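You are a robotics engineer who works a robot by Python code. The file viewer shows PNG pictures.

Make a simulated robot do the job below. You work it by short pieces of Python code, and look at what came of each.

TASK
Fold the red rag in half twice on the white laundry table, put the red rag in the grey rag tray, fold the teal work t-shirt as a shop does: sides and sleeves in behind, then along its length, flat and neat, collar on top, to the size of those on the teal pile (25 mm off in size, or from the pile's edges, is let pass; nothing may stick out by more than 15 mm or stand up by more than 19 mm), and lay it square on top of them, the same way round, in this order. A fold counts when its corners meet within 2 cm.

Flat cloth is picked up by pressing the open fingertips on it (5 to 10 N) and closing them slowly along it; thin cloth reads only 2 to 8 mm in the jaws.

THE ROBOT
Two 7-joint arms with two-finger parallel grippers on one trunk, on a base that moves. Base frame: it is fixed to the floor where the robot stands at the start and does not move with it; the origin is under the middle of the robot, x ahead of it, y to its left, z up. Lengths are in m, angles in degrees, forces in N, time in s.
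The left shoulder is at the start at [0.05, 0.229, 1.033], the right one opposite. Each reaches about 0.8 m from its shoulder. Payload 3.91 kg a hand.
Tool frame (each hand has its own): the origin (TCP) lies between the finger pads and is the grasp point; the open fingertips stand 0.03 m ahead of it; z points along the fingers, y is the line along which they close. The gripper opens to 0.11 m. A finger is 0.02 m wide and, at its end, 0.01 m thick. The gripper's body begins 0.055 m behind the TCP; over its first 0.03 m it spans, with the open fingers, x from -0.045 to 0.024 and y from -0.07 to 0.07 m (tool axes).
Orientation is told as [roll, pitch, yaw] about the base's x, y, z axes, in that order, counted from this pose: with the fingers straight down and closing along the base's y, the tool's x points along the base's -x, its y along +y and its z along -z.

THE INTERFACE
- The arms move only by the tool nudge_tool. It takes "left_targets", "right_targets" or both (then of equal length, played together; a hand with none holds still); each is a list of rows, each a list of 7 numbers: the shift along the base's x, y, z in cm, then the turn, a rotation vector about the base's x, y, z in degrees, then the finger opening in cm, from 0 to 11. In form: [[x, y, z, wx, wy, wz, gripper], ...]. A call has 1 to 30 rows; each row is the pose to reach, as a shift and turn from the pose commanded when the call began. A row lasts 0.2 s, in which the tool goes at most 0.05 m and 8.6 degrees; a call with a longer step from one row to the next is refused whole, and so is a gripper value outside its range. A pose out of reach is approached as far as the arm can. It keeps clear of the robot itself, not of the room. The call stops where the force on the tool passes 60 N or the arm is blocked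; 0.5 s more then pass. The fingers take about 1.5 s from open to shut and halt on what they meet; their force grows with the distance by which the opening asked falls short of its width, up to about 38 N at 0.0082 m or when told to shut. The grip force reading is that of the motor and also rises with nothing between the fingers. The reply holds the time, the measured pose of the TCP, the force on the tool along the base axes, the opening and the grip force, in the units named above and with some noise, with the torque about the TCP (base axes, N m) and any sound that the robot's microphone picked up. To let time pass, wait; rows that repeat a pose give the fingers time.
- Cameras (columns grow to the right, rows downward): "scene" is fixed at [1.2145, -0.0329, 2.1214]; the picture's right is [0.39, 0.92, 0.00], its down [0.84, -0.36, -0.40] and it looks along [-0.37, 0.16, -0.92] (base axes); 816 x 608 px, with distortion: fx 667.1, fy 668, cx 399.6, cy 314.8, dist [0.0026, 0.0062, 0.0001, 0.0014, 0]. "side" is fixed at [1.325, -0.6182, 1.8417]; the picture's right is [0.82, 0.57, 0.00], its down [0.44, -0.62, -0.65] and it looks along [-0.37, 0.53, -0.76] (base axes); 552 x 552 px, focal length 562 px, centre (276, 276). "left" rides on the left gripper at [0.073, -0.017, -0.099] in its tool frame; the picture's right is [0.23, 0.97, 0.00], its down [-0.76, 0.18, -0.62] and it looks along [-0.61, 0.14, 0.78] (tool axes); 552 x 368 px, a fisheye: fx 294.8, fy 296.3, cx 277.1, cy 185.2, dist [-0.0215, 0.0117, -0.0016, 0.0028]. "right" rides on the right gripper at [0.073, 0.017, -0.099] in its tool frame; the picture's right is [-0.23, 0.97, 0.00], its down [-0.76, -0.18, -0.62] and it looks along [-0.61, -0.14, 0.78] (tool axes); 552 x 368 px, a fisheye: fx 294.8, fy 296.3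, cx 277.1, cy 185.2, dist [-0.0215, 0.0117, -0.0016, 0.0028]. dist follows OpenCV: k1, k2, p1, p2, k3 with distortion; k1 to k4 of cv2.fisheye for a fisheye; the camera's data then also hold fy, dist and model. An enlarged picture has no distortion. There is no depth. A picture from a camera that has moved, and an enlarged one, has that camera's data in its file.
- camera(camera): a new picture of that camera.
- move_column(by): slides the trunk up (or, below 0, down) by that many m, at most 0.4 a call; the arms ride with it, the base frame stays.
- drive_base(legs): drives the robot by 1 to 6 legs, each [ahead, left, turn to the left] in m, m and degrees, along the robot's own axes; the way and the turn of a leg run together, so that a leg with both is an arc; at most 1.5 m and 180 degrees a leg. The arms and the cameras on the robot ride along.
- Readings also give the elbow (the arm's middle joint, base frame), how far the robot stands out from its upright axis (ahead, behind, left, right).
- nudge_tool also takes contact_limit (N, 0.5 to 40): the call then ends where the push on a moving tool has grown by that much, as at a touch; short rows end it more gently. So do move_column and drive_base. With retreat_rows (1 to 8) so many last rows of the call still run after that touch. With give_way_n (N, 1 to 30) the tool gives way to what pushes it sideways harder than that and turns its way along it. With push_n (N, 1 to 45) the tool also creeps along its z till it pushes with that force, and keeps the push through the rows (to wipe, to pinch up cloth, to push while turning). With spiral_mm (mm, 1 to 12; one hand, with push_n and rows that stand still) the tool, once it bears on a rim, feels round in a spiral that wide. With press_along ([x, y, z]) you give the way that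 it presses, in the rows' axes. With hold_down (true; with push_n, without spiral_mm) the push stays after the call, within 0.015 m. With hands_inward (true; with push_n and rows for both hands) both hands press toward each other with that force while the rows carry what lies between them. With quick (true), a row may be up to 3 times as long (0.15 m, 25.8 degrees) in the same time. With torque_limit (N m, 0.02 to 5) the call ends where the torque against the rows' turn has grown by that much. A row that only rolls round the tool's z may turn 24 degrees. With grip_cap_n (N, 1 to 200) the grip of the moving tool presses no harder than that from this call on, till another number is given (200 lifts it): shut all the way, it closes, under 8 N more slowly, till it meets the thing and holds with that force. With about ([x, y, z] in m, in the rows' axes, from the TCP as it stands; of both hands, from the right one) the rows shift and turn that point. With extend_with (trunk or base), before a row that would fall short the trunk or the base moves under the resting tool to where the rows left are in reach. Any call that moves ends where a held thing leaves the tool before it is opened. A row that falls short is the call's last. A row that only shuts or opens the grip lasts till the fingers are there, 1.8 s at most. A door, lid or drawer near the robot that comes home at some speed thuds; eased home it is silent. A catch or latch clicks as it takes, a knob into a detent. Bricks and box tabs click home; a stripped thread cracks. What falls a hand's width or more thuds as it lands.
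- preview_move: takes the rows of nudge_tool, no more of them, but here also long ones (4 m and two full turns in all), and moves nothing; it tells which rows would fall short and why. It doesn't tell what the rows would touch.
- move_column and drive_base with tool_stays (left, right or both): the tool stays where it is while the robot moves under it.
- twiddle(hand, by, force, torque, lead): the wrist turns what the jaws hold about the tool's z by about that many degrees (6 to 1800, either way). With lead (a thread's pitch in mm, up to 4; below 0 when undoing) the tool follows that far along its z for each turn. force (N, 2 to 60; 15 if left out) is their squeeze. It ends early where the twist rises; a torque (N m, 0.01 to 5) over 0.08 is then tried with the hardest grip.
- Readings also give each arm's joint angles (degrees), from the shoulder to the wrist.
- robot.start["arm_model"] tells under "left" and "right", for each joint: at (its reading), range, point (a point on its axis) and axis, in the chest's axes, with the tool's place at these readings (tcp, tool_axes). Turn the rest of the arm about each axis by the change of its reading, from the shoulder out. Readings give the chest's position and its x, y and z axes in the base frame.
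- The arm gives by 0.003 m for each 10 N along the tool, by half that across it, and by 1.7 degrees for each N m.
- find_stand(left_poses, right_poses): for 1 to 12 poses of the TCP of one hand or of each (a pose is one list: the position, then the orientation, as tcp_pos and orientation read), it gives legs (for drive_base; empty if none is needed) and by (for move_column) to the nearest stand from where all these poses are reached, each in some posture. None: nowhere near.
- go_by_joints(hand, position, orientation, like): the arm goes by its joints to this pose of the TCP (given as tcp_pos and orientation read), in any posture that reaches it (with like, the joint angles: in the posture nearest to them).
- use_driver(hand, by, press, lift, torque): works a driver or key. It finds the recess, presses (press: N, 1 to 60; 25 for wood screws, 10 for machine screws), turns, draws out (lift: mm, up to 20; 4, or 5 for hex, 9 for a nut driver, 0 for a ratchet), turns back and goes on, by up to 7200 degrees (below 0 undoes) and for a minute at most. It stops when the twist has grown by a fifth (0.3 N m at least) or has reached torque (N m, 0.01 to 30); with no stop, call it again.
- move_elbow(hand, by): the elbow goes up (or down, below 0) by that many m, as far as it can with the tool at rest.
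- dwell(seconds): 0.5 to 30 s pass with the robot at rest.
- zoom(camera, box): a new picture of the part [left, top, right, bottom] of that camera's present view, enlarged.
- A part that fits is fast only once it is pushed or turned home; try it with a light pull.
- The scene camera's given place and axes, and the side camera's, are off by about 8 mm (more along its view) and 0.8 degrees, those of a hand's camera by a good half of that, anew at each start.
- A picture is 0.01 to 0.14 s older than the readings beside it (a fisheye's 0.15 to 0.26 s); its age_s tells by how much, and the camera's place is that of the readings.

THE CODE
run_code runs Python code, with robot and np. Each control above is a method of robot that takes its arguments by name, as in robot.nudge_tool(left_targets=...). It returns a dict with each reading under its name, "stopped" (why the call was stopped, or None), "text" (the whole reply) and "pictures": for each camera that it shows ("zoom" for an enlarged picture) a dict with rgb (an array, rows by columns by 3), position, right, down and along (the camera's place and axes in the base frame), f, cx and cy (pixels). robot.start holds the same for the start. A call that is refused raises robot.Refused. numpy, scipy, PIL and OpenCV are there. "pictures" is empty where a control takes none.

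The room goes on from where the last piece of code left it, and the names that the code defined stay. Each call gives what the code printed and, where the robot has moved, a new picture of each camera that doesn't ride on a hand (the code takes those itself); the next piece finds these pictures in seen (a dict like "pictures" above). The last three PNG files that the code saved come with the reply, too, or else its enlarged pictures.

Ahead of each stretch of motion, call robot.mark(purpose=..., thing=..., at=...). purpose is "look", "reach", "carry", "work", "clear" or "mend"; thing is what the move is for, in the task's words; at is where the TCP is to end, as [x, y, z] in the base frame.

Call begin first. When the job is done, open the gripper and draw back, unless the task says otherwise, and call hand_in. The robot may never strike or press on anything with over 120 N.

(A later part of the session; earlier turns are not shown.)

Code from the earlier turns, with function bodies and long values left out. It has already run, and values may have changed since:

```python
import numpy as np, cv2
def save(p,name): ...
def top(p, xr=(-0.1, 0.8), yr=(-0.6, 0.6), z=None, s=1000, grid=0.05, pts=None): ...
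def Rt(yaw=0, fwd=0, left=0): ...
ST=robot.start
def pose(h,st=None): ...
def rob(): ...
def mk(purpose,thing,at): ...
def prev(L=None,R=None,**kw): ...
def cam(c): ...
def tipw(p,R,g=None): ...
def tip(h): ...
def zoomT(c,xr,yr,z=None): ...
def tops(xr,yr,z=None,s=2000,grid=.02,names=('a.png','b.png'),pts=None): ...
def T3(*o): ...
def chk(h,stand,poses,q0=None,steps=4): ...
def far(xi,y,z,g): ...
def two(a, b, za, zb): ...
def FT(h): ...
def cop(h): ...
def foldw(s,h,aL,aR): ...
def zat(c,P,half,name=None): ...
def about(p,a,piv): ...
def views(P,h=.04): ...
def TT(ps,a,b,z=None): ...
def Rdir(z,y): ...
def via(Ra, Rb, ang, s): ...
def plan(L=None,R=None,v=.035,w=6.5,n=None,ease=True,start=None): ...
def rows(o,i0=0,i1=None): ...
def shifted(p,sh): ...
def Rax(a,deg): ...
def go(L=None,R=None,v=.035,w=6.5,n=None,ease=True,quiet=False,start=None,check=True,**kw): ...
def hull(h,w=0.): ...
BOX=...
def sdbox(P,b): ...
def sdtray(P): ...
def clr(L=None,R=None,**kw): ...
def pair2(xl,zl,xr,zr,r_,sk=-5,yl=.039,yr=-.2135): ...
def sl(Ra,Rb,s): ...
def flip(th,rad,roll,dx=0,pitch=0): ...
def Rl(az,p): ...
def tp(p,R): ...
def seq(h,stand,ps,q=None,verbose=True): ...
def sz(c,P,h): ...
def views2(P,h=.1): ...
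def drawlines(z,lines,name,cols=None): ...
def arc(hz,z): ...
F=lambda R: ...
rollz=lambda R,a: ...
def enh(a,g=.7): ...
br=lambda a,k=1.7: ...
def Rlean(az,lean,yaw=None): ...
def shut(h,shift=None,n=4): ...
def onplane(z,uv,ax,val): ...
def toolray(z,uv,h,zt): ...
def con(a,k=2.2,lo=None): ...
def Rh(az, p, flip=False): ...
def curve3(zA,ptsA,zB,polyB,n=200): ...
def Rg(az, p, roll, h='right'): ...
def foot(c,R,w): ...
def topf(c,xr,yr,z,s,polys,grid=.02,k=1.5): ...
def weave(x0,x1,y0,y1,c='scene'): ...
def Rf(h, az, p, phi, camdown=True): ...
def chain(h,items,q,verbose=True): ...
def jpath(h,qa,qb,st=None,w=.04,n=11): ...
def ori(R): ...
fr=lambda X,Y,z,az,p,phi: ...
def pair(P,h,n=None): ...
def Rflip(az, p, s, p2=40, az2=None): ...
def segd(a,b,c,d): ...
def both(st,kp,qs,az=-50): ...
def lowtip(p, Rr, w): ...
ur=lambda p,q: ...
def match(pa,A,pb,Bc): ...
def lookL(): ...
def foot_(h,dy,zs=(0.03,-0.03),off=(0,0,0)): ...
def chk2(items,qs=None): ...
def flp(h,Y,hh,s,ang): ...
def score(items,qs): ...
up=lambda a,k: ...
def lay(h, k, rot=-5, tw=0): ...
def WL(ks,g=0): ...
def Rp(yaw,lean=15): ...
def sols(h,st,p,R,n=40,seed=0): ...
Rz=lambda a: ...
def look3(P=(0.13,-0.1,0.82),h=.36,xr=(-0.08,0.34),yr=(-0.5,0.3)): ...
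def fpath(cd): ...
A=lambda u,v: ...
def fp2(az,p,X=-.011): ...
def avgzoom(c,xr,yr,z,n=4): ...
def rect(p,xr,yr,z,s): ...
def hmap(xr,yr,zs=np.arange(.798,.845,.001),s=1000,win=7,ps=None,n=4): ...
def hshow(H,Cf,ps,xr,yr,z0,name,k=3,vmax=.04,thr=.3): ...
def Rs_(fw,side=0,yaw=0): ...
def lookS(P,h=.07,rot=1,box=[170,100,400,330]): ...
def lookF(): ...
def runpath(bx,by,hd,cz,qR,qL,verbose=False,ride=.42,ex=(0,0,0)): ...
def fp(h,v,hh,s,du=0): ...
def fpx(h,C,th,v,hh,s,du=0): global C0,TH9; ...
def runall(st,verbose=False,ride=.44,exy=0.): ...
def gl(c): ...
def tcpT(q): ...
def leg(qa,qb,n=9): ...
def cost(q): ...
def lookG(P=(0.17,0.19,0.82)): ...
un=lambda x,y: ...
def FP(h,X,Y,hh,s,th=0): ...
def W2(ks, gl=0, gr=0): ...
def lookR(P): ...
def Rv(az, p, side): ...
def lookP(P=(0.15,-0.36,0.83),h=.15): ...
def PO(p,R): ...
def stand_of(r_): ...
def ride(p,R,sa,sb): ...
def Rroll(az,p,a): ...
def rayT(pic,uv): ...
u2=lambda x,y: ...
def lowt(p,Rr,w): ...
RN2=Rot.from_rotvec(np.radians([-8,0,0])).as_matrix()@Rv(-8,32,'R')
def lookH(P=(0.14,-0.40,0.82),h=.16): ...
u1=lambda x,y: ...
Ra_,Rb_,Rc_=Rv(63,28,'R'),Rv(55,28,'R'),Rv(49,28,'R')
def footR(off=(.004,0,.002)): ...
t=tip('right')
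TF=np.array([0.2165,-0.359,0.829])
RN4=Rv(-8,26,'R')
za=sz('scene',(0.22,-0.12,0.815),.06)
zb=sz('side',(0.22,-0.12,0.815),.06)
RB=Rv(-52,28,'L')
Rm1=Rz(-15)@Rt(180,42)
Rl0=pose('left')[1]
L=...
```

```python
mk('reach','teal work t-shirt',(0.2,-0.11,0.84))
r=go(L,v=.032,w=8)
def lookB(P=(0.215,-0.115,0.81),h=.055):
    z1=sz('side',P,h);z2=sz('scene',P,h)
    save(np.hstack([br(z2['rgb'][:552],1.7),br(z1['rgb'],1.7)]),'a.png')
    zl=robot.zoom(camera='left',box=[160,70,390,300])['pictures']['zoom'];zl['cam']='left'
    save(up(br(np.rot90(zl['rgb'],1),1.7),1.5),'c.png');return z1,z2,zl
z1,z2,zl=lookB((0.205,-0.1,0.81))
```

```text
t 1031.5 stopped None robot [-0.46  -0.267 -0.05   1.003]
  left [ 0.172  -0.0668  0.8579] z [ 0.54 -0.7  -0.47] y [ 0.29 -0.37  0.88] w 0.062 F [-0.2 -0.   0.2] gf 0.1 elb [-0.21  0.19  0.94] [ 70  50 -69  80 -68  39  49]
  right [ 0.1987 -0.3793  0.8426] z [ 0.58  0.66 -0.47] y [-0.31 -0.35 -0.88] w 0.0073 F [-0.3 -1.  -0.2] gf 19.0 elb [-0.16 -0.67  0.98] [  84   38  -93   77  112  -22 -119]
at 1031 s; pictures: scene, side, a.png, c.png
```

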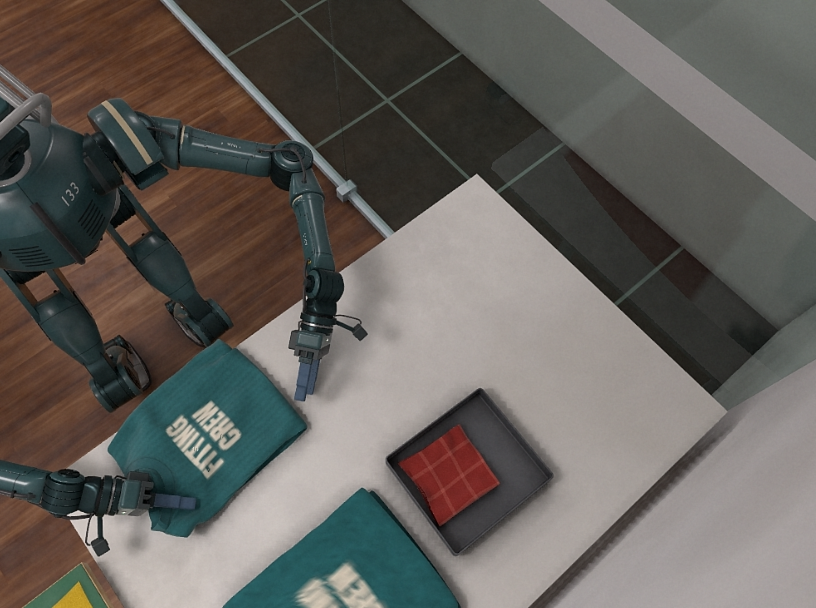

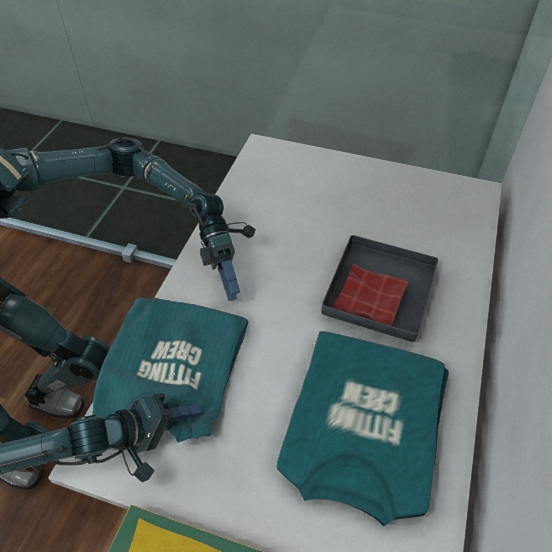

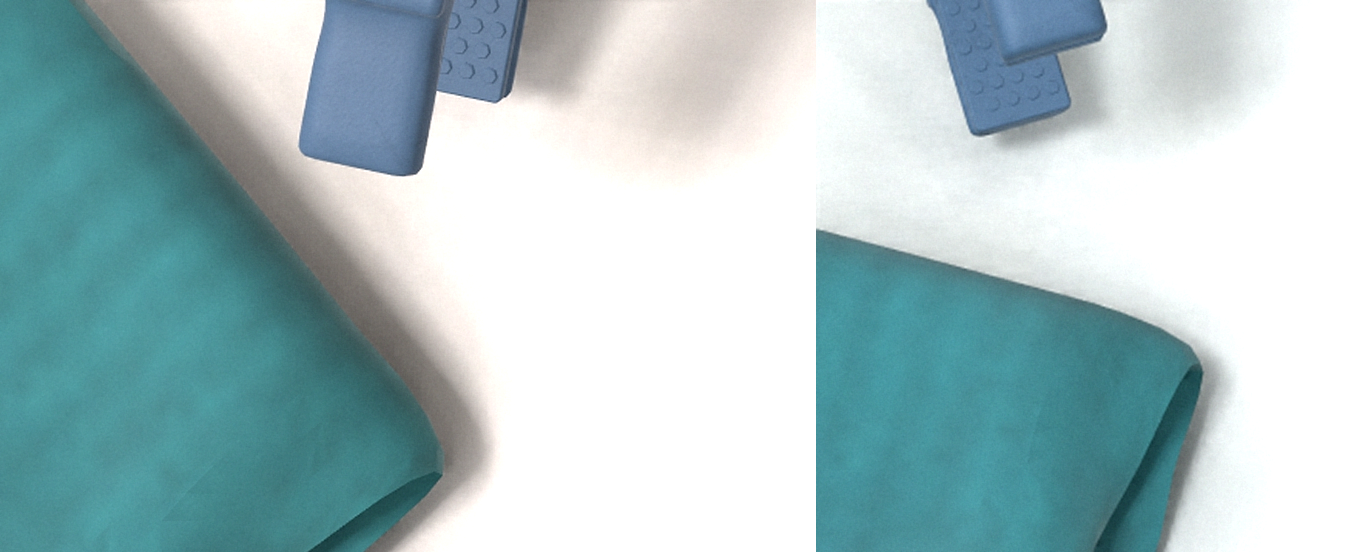

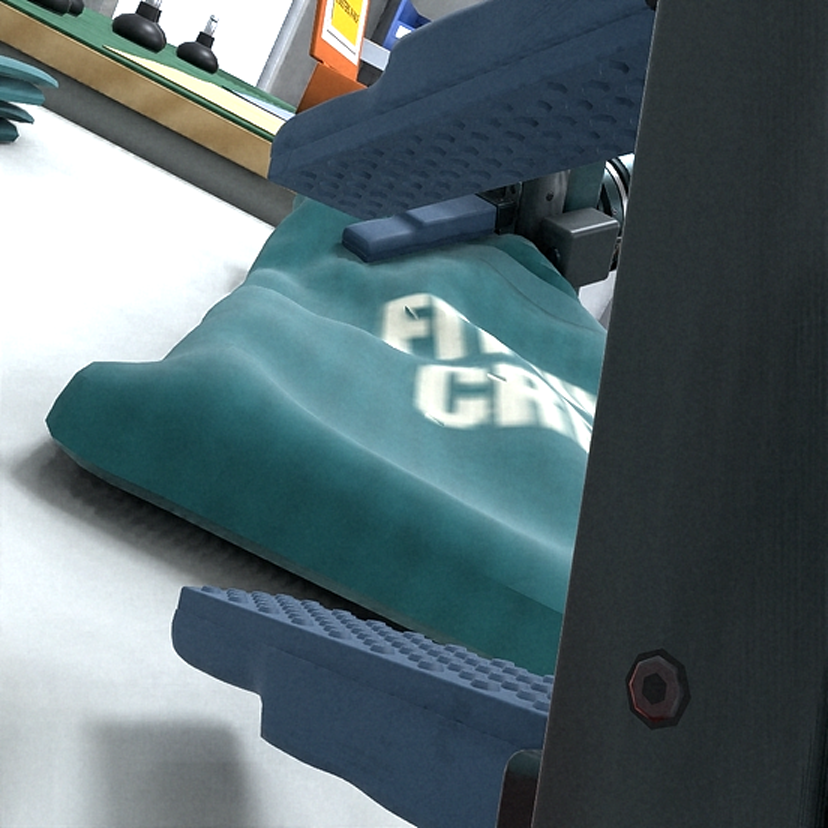

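```python
p,Rr=pose('left');w=ST['left_width']
print('told',(p+Rr[:,2]*.03-Rr[:,1]*(w/2)+Rr[:,0]*.009).round(4),'seen',T3((z1,(1068-816,104)),(z2,(499,100))))
print('corner',T3((z1,(1200-816,369)),(z2,(440,474))))
u3=lambda x,y:(551-y/1.5,x/1.5)
c0=T3((z1,(1068-816,104)),(z2,(499,100)))[0]
print('pad corner by hand cam',onplane(zl,u3(183,587),1,c0[1]).round(4))
for uv in ((48,430),(75,468),(180,520),(300,575),(420,625)):
    print(uv,[onplane(zl,u3(*uv),1,Y).round(3) for Y in (-.111,-.118)])
for uv in ((440,450),(400,380),(330,290),(250,200)):
    print(uv,onplane(z2,uv,2,.811).round(3))
```

```text
told [ 0.1864 -0.0707  0.8164] seen (array([ 0.1875, -0.0658,  0.8166]), array([0.0001, 0.0001]))
corner (array([ 0.233 , -0.1142,  0.8093]), array([0.0002, 0.0002]))
pad corner by hand cam [ 0.1858 -0.0658  0.816 ]
(48, 430) [array([ 0.228, -0.111,  0.807]), array([ 0.231, -0.118,  0.803])]
(75, 468) [array([ 0.221, -0.111,  0.802]), array([ 0.223, -0.118,  0.798])]
(180, 520) [array([ 0.198, -0.111,  0.802]), array([ 0.199, -0.118,  0.799])]
(300, 575) [array([ 0.172, -0.111,  0.804]), array([ 0.172, -0.118,  0.8  ])]
(420, 625) [array([ 0.146, -0.111,  0.806]), array([ 0.145, -0.118,  0.802])]
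(440, 450) [ 0.23  -0.112  0.811]
(400, 380) [ 0.216 -0.11   0.811]
(330, 290) [ 0.195 -0.109  0.811]
(250, 200) [ 0.172 -0.11   0.811]
at 1031 s; pictures: none, as the robot has not moved
```

```python
RB2=Rv(-54,38,'L');db=np.array([np.cos(np.radians(-54)),np.sin(np.radians(-54)),0])
L=[tipw(lowt((0.183,-0.087,.8025),RB2,.062),RB2,.062)]
r=go(L,v=.012,w=5,quiet=True)
r=go([tipw(lowt((0.186,-0.092,.7965),RB2,.062),RB2,.062)],n=5,contact_limit=1.5)
p,Rr=pose('left');lt=p+Rr[:,2]*.03-Rr[:,1]*(ST['left_width']/2+.01);print(lt,r['stopped'])
z1,z2,zl=lookB((0.205,-0.11,0.81))
```

```text
t 1034.2 stopped stopped in row 5 (left hand): the force on the tool changed by as much as was asked; the commanded pose now lies on the row's line, as far along as the tool got robot [-0.46  -0.267 -0.05   1.003]
  left [ 0.1863 -0.0931  0.8485] z [ 0.46 -0.64 -0.62] y [ 0.36 -0.5   0.79] w 0.062 F [-0.1  0.2  0.6] gf 0.1 elb [-0.17  0.16  0.95] [ 77  43 -74  73 -74  47  55]
  right [ 0.1987 -0.3792  0.8426] z [ 0.58  0.66 -0.47] y [-0.31 -0.35 -0.88] w 0.0073 F [-0.3 -1.1 -0.5] gf 18.6 elb [-0.16 -0.67  0.98] [  84   38  -94   77  112  -22 -119]
[ 0.1853 -0.0917  0.7977] stopped in row 5 (left hand): the force on the tool changed by as much as was asked; the commanded pose now lies on the row's line, as far along as the tool got
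at 1034 s; pictures: scene, side, a.png, c.png
```

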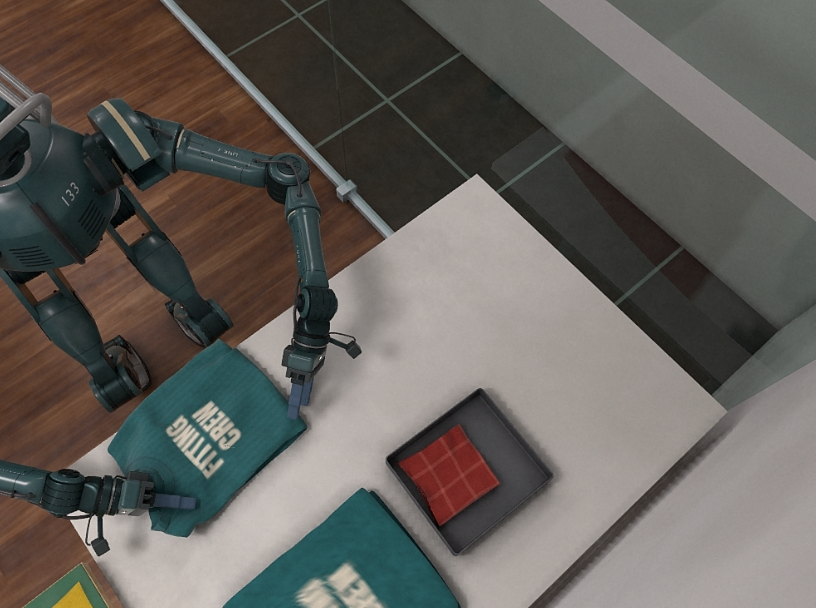

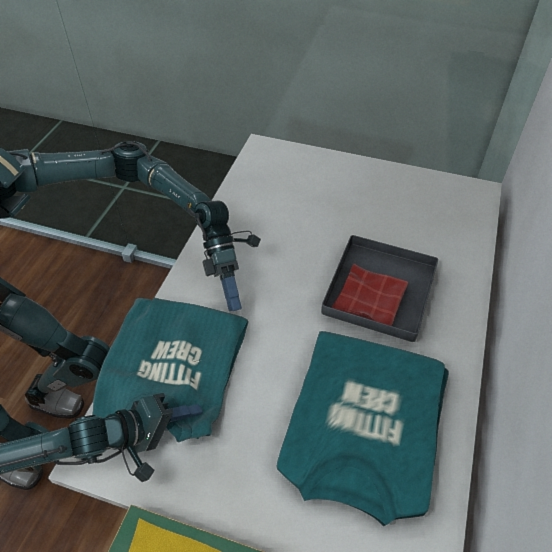

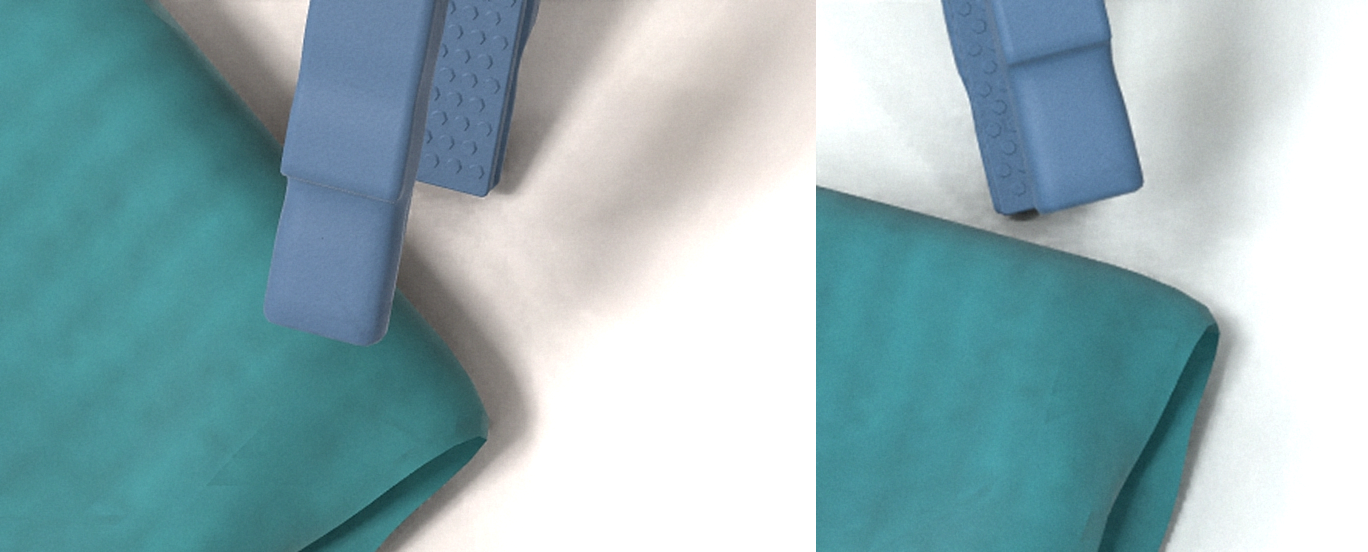

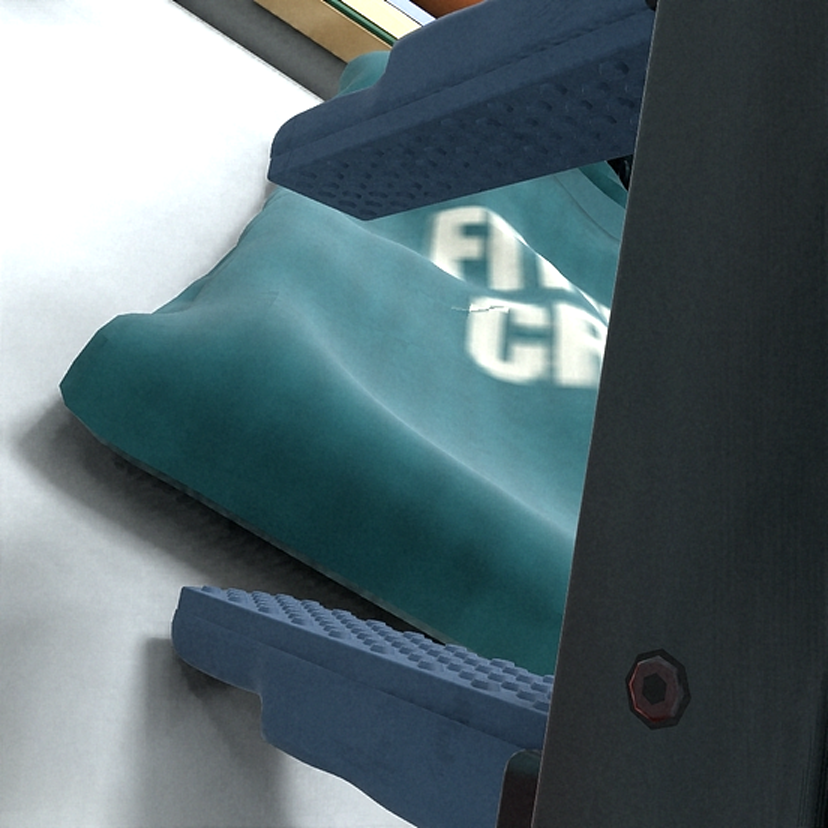

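```python
L=[tipw(lowt((0.188,-0.096,.7984),RB2,.062),RB2,.062),tipw(lowt((0.203,-0.123,.7984),RB2,.062),RB2,.062)]
r=go(L,n=8,contact_limit=3)
z1,z2,zl=lookB((0.205,-0.12,0.81))
```

```text
t 1036.4 stopped None robot [-0.46  -0.267 -0.05   1.003]
  left [ 0.2041 -0.1244  0.8491] z [ 0.46 -0.64 -0.62] y [ 0.36 -0.5   0.79] w 0.062 F [-0.2  0.2  0.2] gf 0.1 elb [-0.15  0.13  0.95] [ 78  37 -75  68 -76  47  56]
  right [ 0.1987 -0.3791  0.8426] z [ 0.58  0.66 -0.47] y [-0.31 -0.35 -0.88] w 0.0073 F [-0.4 -0.9 -0.6] gf 18.4 elb [-0.16 -0.67  0.98] [  84   38  -94   77  112  -22 -119]
at 1036 s; pictures: scene, side, a.png, c.png
```

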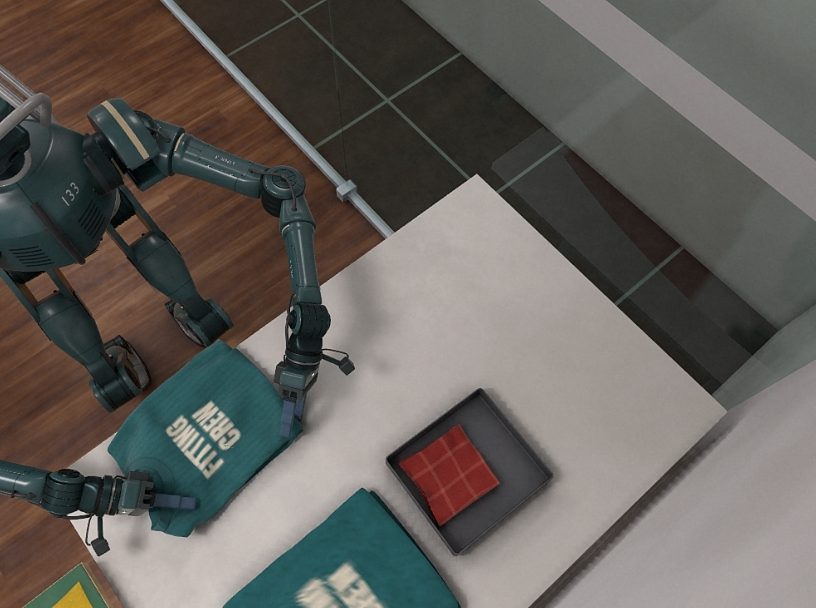

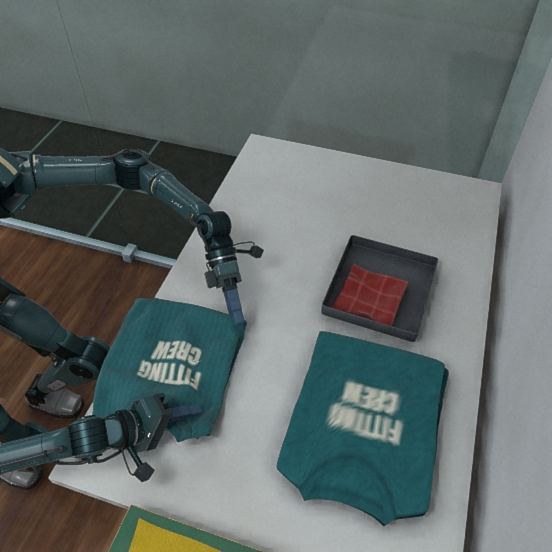

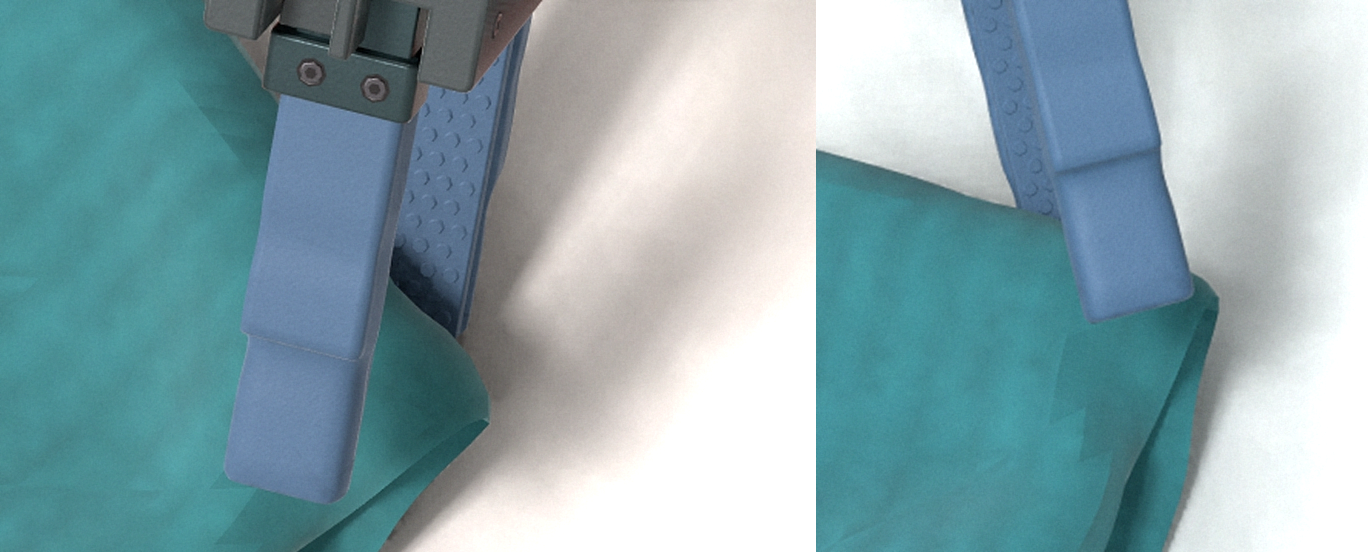

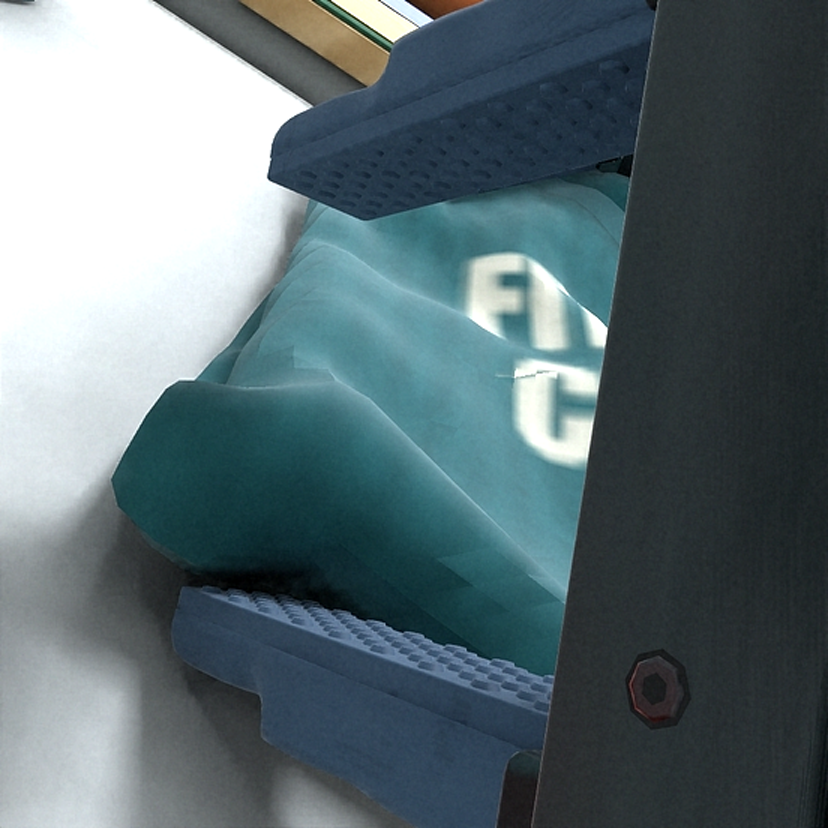

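```python
lp=np.array((0.203,-0.131,.7992))
r=go([tipw(lowt(lp,RB2,.062),RB2,.062)],n=3,quiet=True)
r=go([tipw(lowt(lp+[0,0,.001],RB2,.038),RB2,.038),tipw(lowt(lp+[0,0,.002],RB2,.018),RB2,.018)],n=5,ease=False,quiet=True)
r=go([tipw(lowt(lp+[0,0,.002],RB2,.014),RB2,0)],n=1,quiet=True)
r=go([(None,None,0)],n=2)
z1,z2,zl=lookB((0.205,-0.125,0.81));print(tip('left'))
```

```text
t 1040.2 stopped None robot [-0.46  -0.267 -0.05   1.003]
  left [ 0.1951 -0.1203  0.8329] z [ 0.46 -0.64 -0.62] y [ 0.36 -0.5   0.79] w 0.0073 F [-0.3  0.1 -0.1] gf 17.6 elb [-0.16  0.14  0.95] [ 76  38 -76  71 -76  45  56]
  right [ 0.1987 -0.3791  0.8426] z [ 0.58  0.66 -0.47] y [-0.31 -0.35 -0.88] w 0.0073 F [-0.4 -1.1 -0.6] gf 18.4 elb [-0.16 -0.67  0.98] [  84   38  -94   77  112  -22 -119]
[ 0.2091 -0.1394  0.8144]
at 1040 s; pictures: scene, side, a.png, c.png
```

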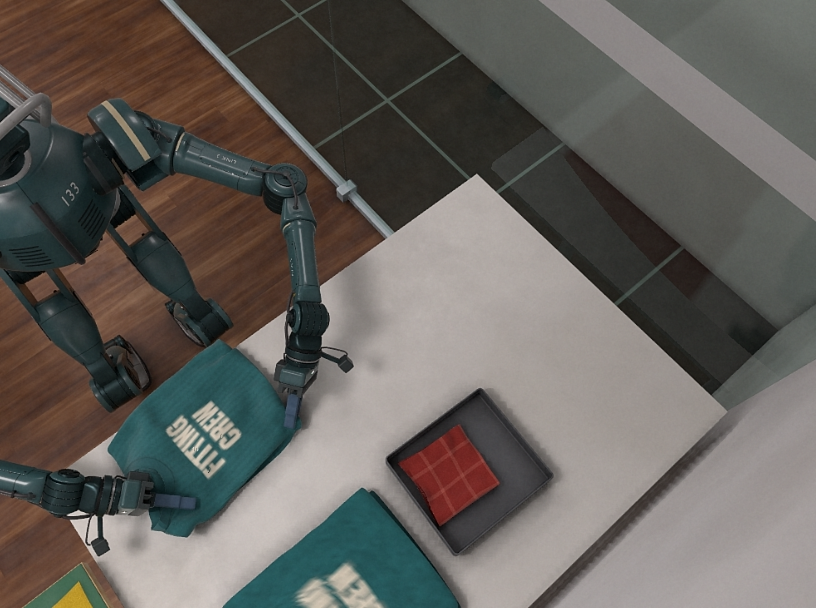

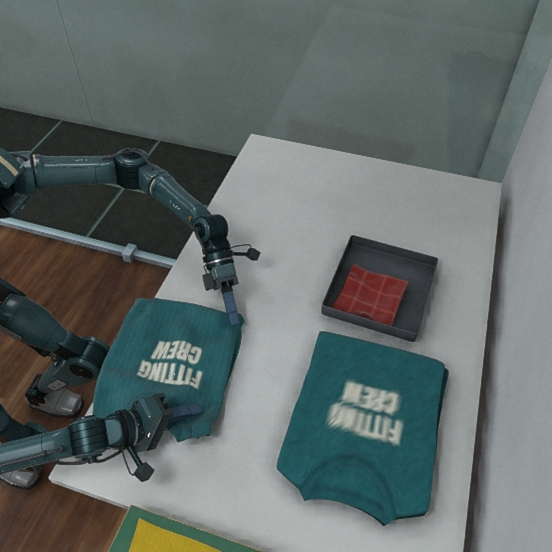

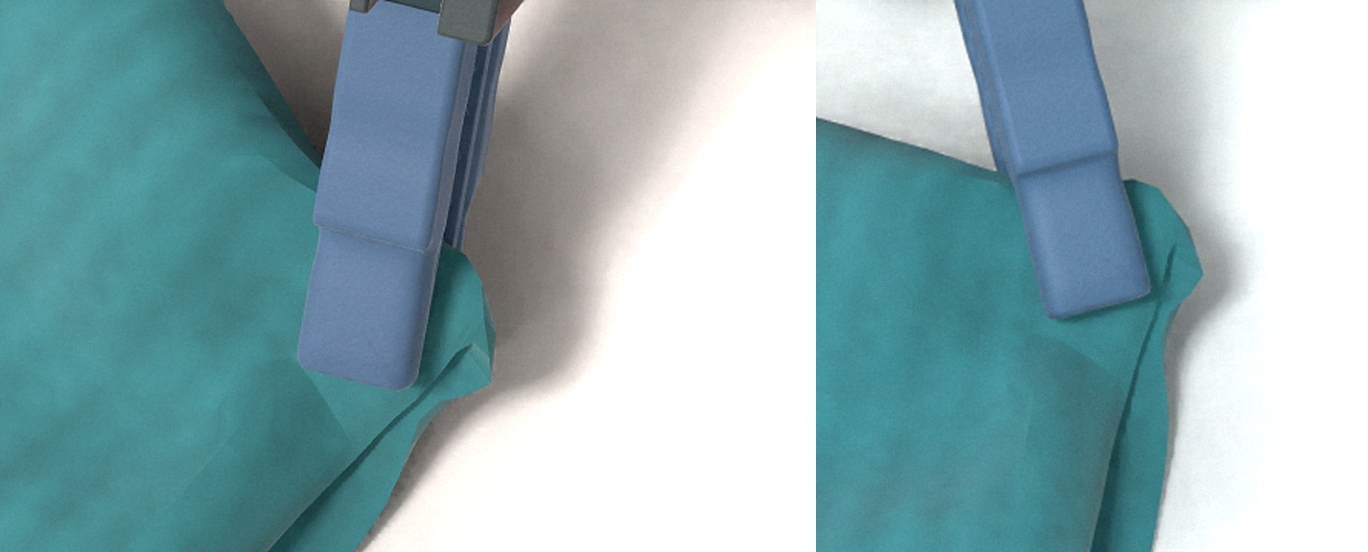

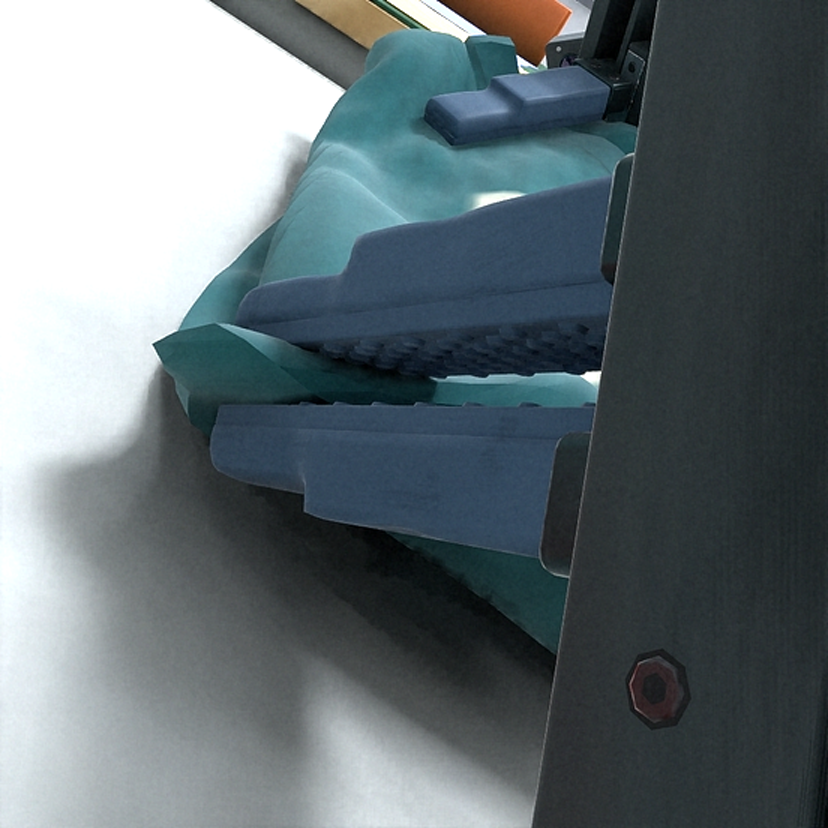

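```python
xr,yr=(0.35,0.72),(-0.5,-0.04)
zz=zoomT('side',xr,yr,.829);save(br(top(zz,xr,yr,0.829,2200,.02),1.5),'a.png');zpile=zz
zz2=zoomT('scene',(0.35,0.62),(-0.36,-0.04),.829);save(br(top(zz2,xr,yr,0.829,2200,.02),1.5),'b.png')
za=sz('scene',(-0.38,-0.267,0.8),.2);zb=sz('side',(-0.38,-0.267,0.8),.2);print(za['rgb'].shape,zb['rgb'].shape)
pad=lambda a:np.pad(a,((0,max(0,608-a.shape[0])),(0,0),(0,0)))[:608]
save(np.hstack([pad(br(za['rgb'],1.8)),pad(br(zb['rgb'],1.8))]),'c.png')
```

```text
(606, 816, 3) (552, 552, 3)
at 1040 s; pictures: a.png, b.png, c.png
```

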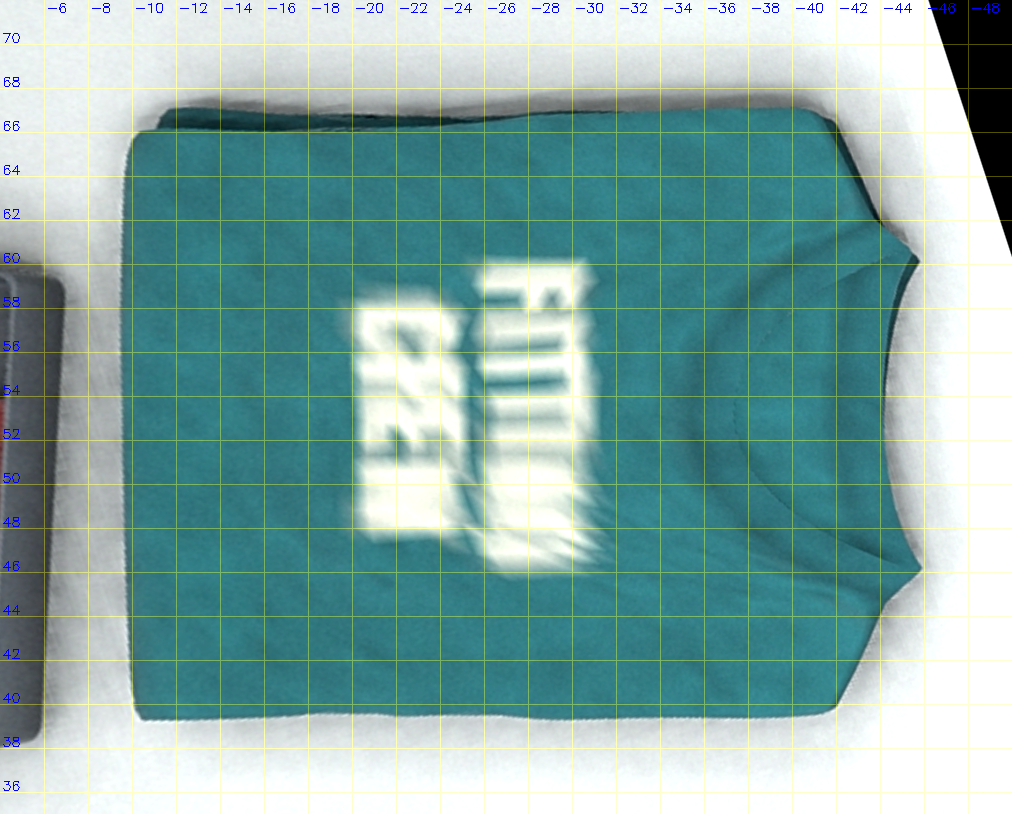

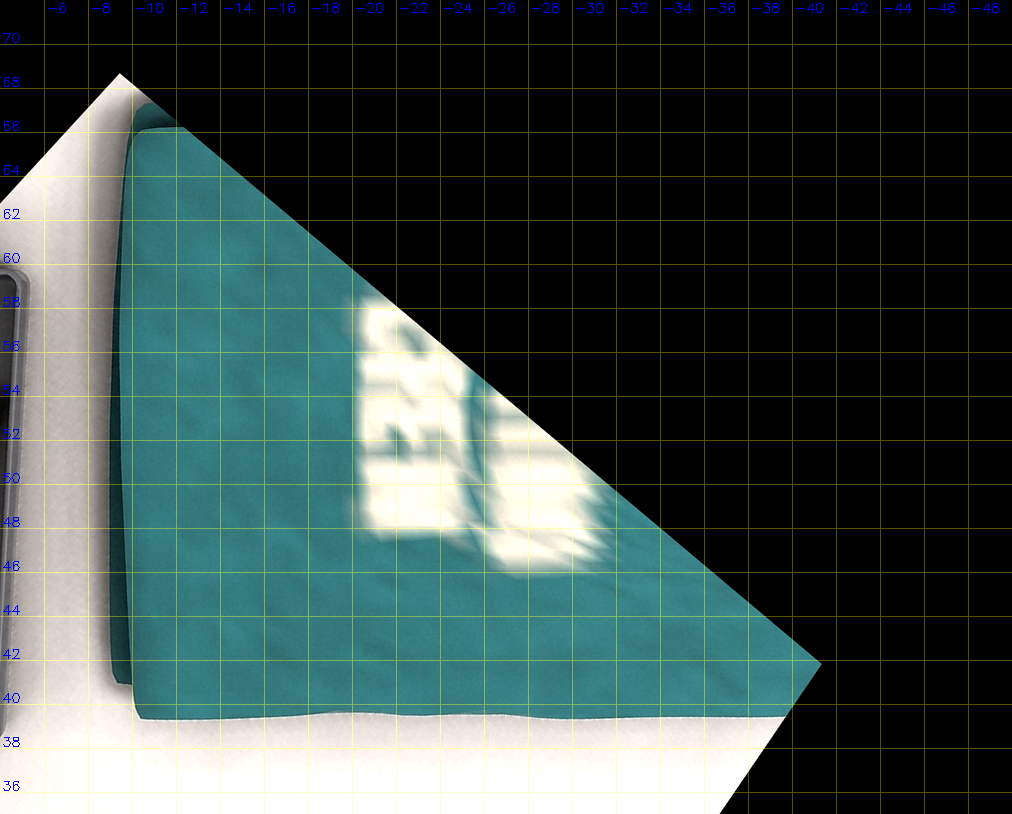

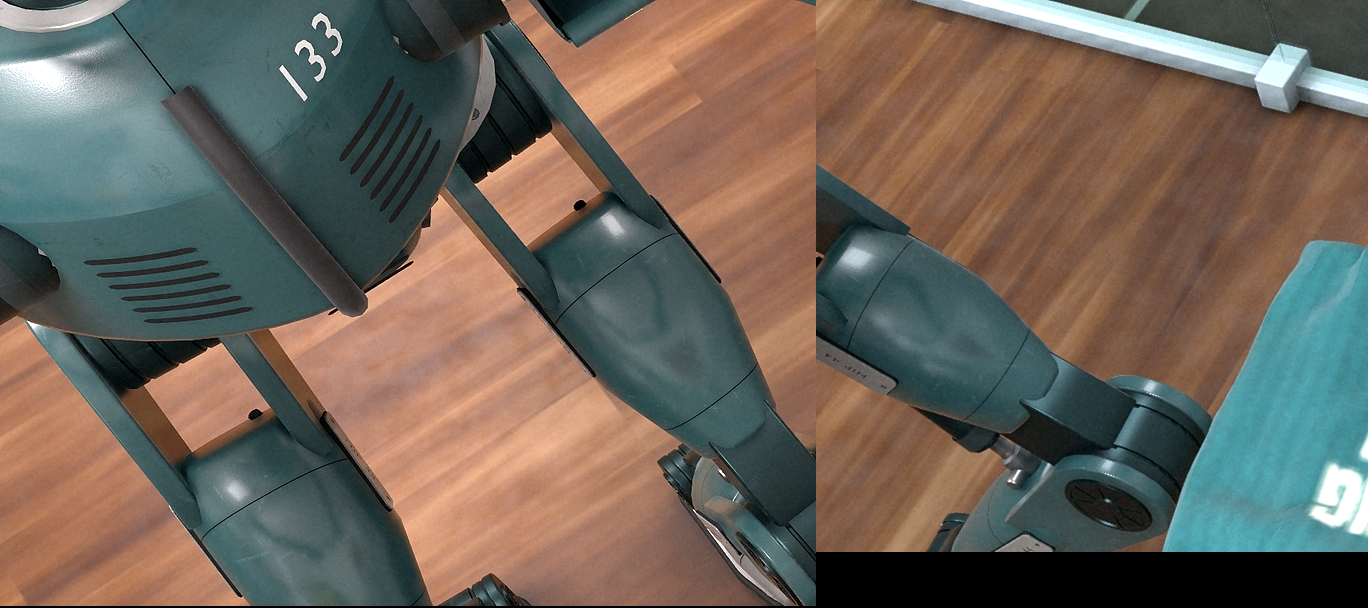

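```python
def clearF(h,p,R,w=.007):
    P,_=tp(p,R);o={}
    for nm,Q in zip(('body','fing'),hull(h,w)):
        W_=Q@R.T+P;o[nm]=(round(float(sdtray(W_).min()),3),round(float(sdbox(W_,BOX['pile']).min()),3),round(float(sdbox(W_,BOX['cart']).min()),3))
    return o
st=rob()
for azl,azr,pt in ((-48,44,33),(-42,40,33),(-38,36,33),(-42,40,30)):
    RLf,RRf_=Rv(azl,pt,'L'),Rv(azr,pt,'R')
    pl,pr=np.array((0.640,-0.128,.853)),np.array((0.627,-0.361,.853))
    print(azl,azr,pt,clearF('left',pl,RLf),clearF('right',pr,RRf_))
    for bx in (-.15,-.16,-.17):
        sf=(bx,-.25,0,1.0);d=np.array([bx-st[0],-.25-st[1],0])
        el,ml,ql,_=chk('left',sf,[tp(pl,RLf)],steps=6);er,mr,qr,_=chk('right',sf,[tp(pr,RRf_)],steps=6)
        o=plan([tipw(pl-d,RLf,0)],[tipw(pr-d,RRf_,0)]);r_=robot.preview_move(**{h+'_targets':rows(x) for h,x in o.items()})
        print('  ',bx,round(el,4),round(ql[3]),round(er,4),round(qr[3]),r_['text'][:110].replace('\n',' '))
```

```text
-48 44 33 {'body': (0.007, 0.025, 0.448), 'fing': (0.041, 0.01, 0.427)} {'body': (0.325, 0.009, 0.069), 'fing': (0.299, 0.01, 0.145)}
   -0.15 0.0051 8 0.0003 34 left hand would fall short: row 5 (row 5: the arm is stretched; short by 0.006 m and 0.0 degrees; no clear pos
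   -0.16 0.0131 5 0.0002 24 left hand would fall short: row 4, 5 (row 4: the arm is stretched; short by 0.003 m and 0.0 degrees; no clear 
   -0.17 0.021 8 0.003 9 left hand would fall short: row 4, 5 (row 4: the arm is stretched; short by 0.014 m and 1.0 degrees; no clear 
-42 40 33 {'body': (0.008, 0.015, 0.442), 'fing': (0.043, 0.01, 0.427)} {'body': (0.322, 0.009, 0.071), 'fing': (0.299, 0.01, 0.148)}
   -0.15 0.0001 26 0.0002 41 every row is in reach
   -0.16 0.0019 9 0.0 33 every row is in reach
   -0.17 0.01 8 0.0001 22 left hand would fall short: row 5 (row 5: the arm is stretched; short by 0.015 m and 1.0 degrees; no clear pos
-38 36 33 {'body': (0.007, 0.009, 0.439), 'fing': (0.045, 0.01, 0.427)} {'body': (0.318, 0.009, 0.073), 'fing': (0.299, 0.01, 0.152)}
   -0.15 0.0002 34 0.0001 45 every row is in reach
   -0.16 0.0002 24 0.0002 39 every row is in reach
   -0.17 0.0032 8 0.0001 31 left hand would fall short: row 5 (row 5: the arm is stretched; short by 0.003 m and 0.0 degrees; no clear pos
-42 40 30 {'body': (0.005, 0.012, 0.445), 'fing': (0.04, 0.009, 0.428)} {'body': (0.324, 0.003, 0.064), 'fing': (0.3, 0.009, 0.147)}
   -0.15 0.0001 30 0.0001 43 every row is in reach
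   -0.16 0.0003 16 0.0002 36 every row is in reach
   -0.17 0.0069 8 0.0001 27 left hand would fall short: row 5 (row 5: the arm is stretched; short by 0.01 m and 1.0 degrees; no clear post
at 1040 s; pictures: scene, side
```

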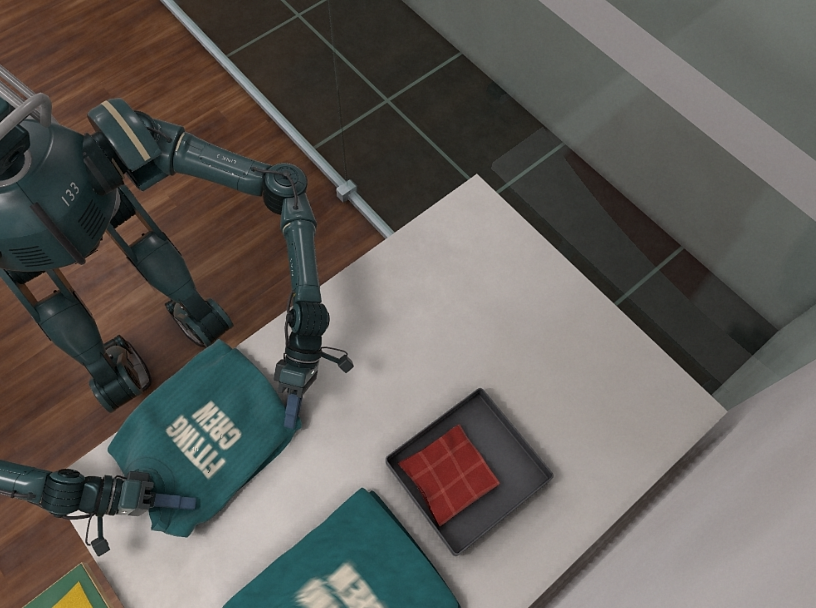

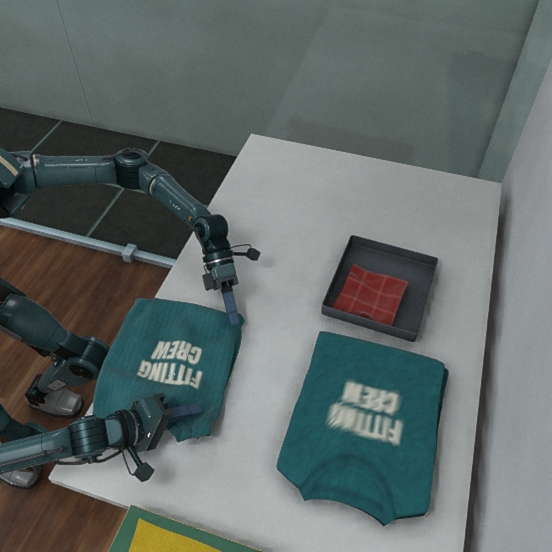

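```python
stN=tuple(rob());stF=(-0.152,-0.247,-2.5,stN[3])
RLf,RRf_=Rv(-45,33,'L'),Rv(43,33,'R')
pl,RLn=ride((0.622,-0.130,.878),RLf,stF,stN);pr,RRn=ride((0.608,-0.360,.878),RRf_,stF,stN);print(pl,pr)
tl=tip('left');Rl0=pose('left')[1];tr=tip('right');Rr0=pose('right')[1]
L=[tipw(tl+[.016,.007,.022],sl(Rl0,RLn,.25),0),tipw(tl*.45+pl*.55+[0,.003,.012],sl(Rl0,RLn,.65),0),tipw(pl,RLn,0)]
R=[tipw(tr+[.011,0,.010],sl(Rr0,RRn,.25),0),tipw(tr*.45+pr*.55+[0,0,.008],sl(Rr0,RRn,.65),0),tipw(pr,RRn,0)]
prev(L,R);clr(L,R)
mk('carry','teal work t-shirt',(0.61,-0.245,0.87))
r=go(L,R,v=.016)
def lookT(P,xr,yr=(-0.5,-0.04),z=.83,h=.22):
    z1=sz('side',P,h);save(up(br(z1['rgb'],1.7),1.5),'a.png')
    zz=zoomT('side',xr,yr,z);save(br(top(zz,xr,yr,z,1800,.02),1.6),'b.png')
    cr=cam('right');cl=cam('left');save(up(np.hstack([br(np.rot90(cl['rgb'],1),1.6),br(np.rot90(cr['rgb'],-1),2)]),1.4),'c.png');return z1
z1=lookT((0.22,-0.27,0.84),(0.0,0.46))
```

```text
[ 0.3081 -0.1167  0.878 ] [ 0.3039 -0.3471  0.878 ]
4 rows; every row is in reach
clear {'left': {'body-slab': 0.013, 'fing-slab': 0.009}, 'right': {'body-cart': 0.037, 'body-slab': 0.008, 'fing-slab': 0.022}}
t 1042.5 stopped None robot [-0.46  -0.267 -0.05   1.003]
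  left [ 0.2893 -0.1006  0.8939] z [ 0.62 -0.57 -0.54] y [ 0.4  -0.37  0.84] w 0.0073 F [-0.4 -0.7 -0.1] gf 18.5 elb [-0.12  0.07  0.97] [ 83  25 -71  43 -75  46  52]
  right [ 0.2859 -0.3643  0.8937] z [ 0.59  0.6  -0.55] y [-0.38 -0.39 -0.84] w 0.0073 F [-0.2 -0.1 -1. ] gf 18.7 elb [-0.11 -0.58  0.99] [  88   18  -86   41  116  -40 -127]
at 1043 s; pictures: scene, side, a.png, b.png, c.png
```

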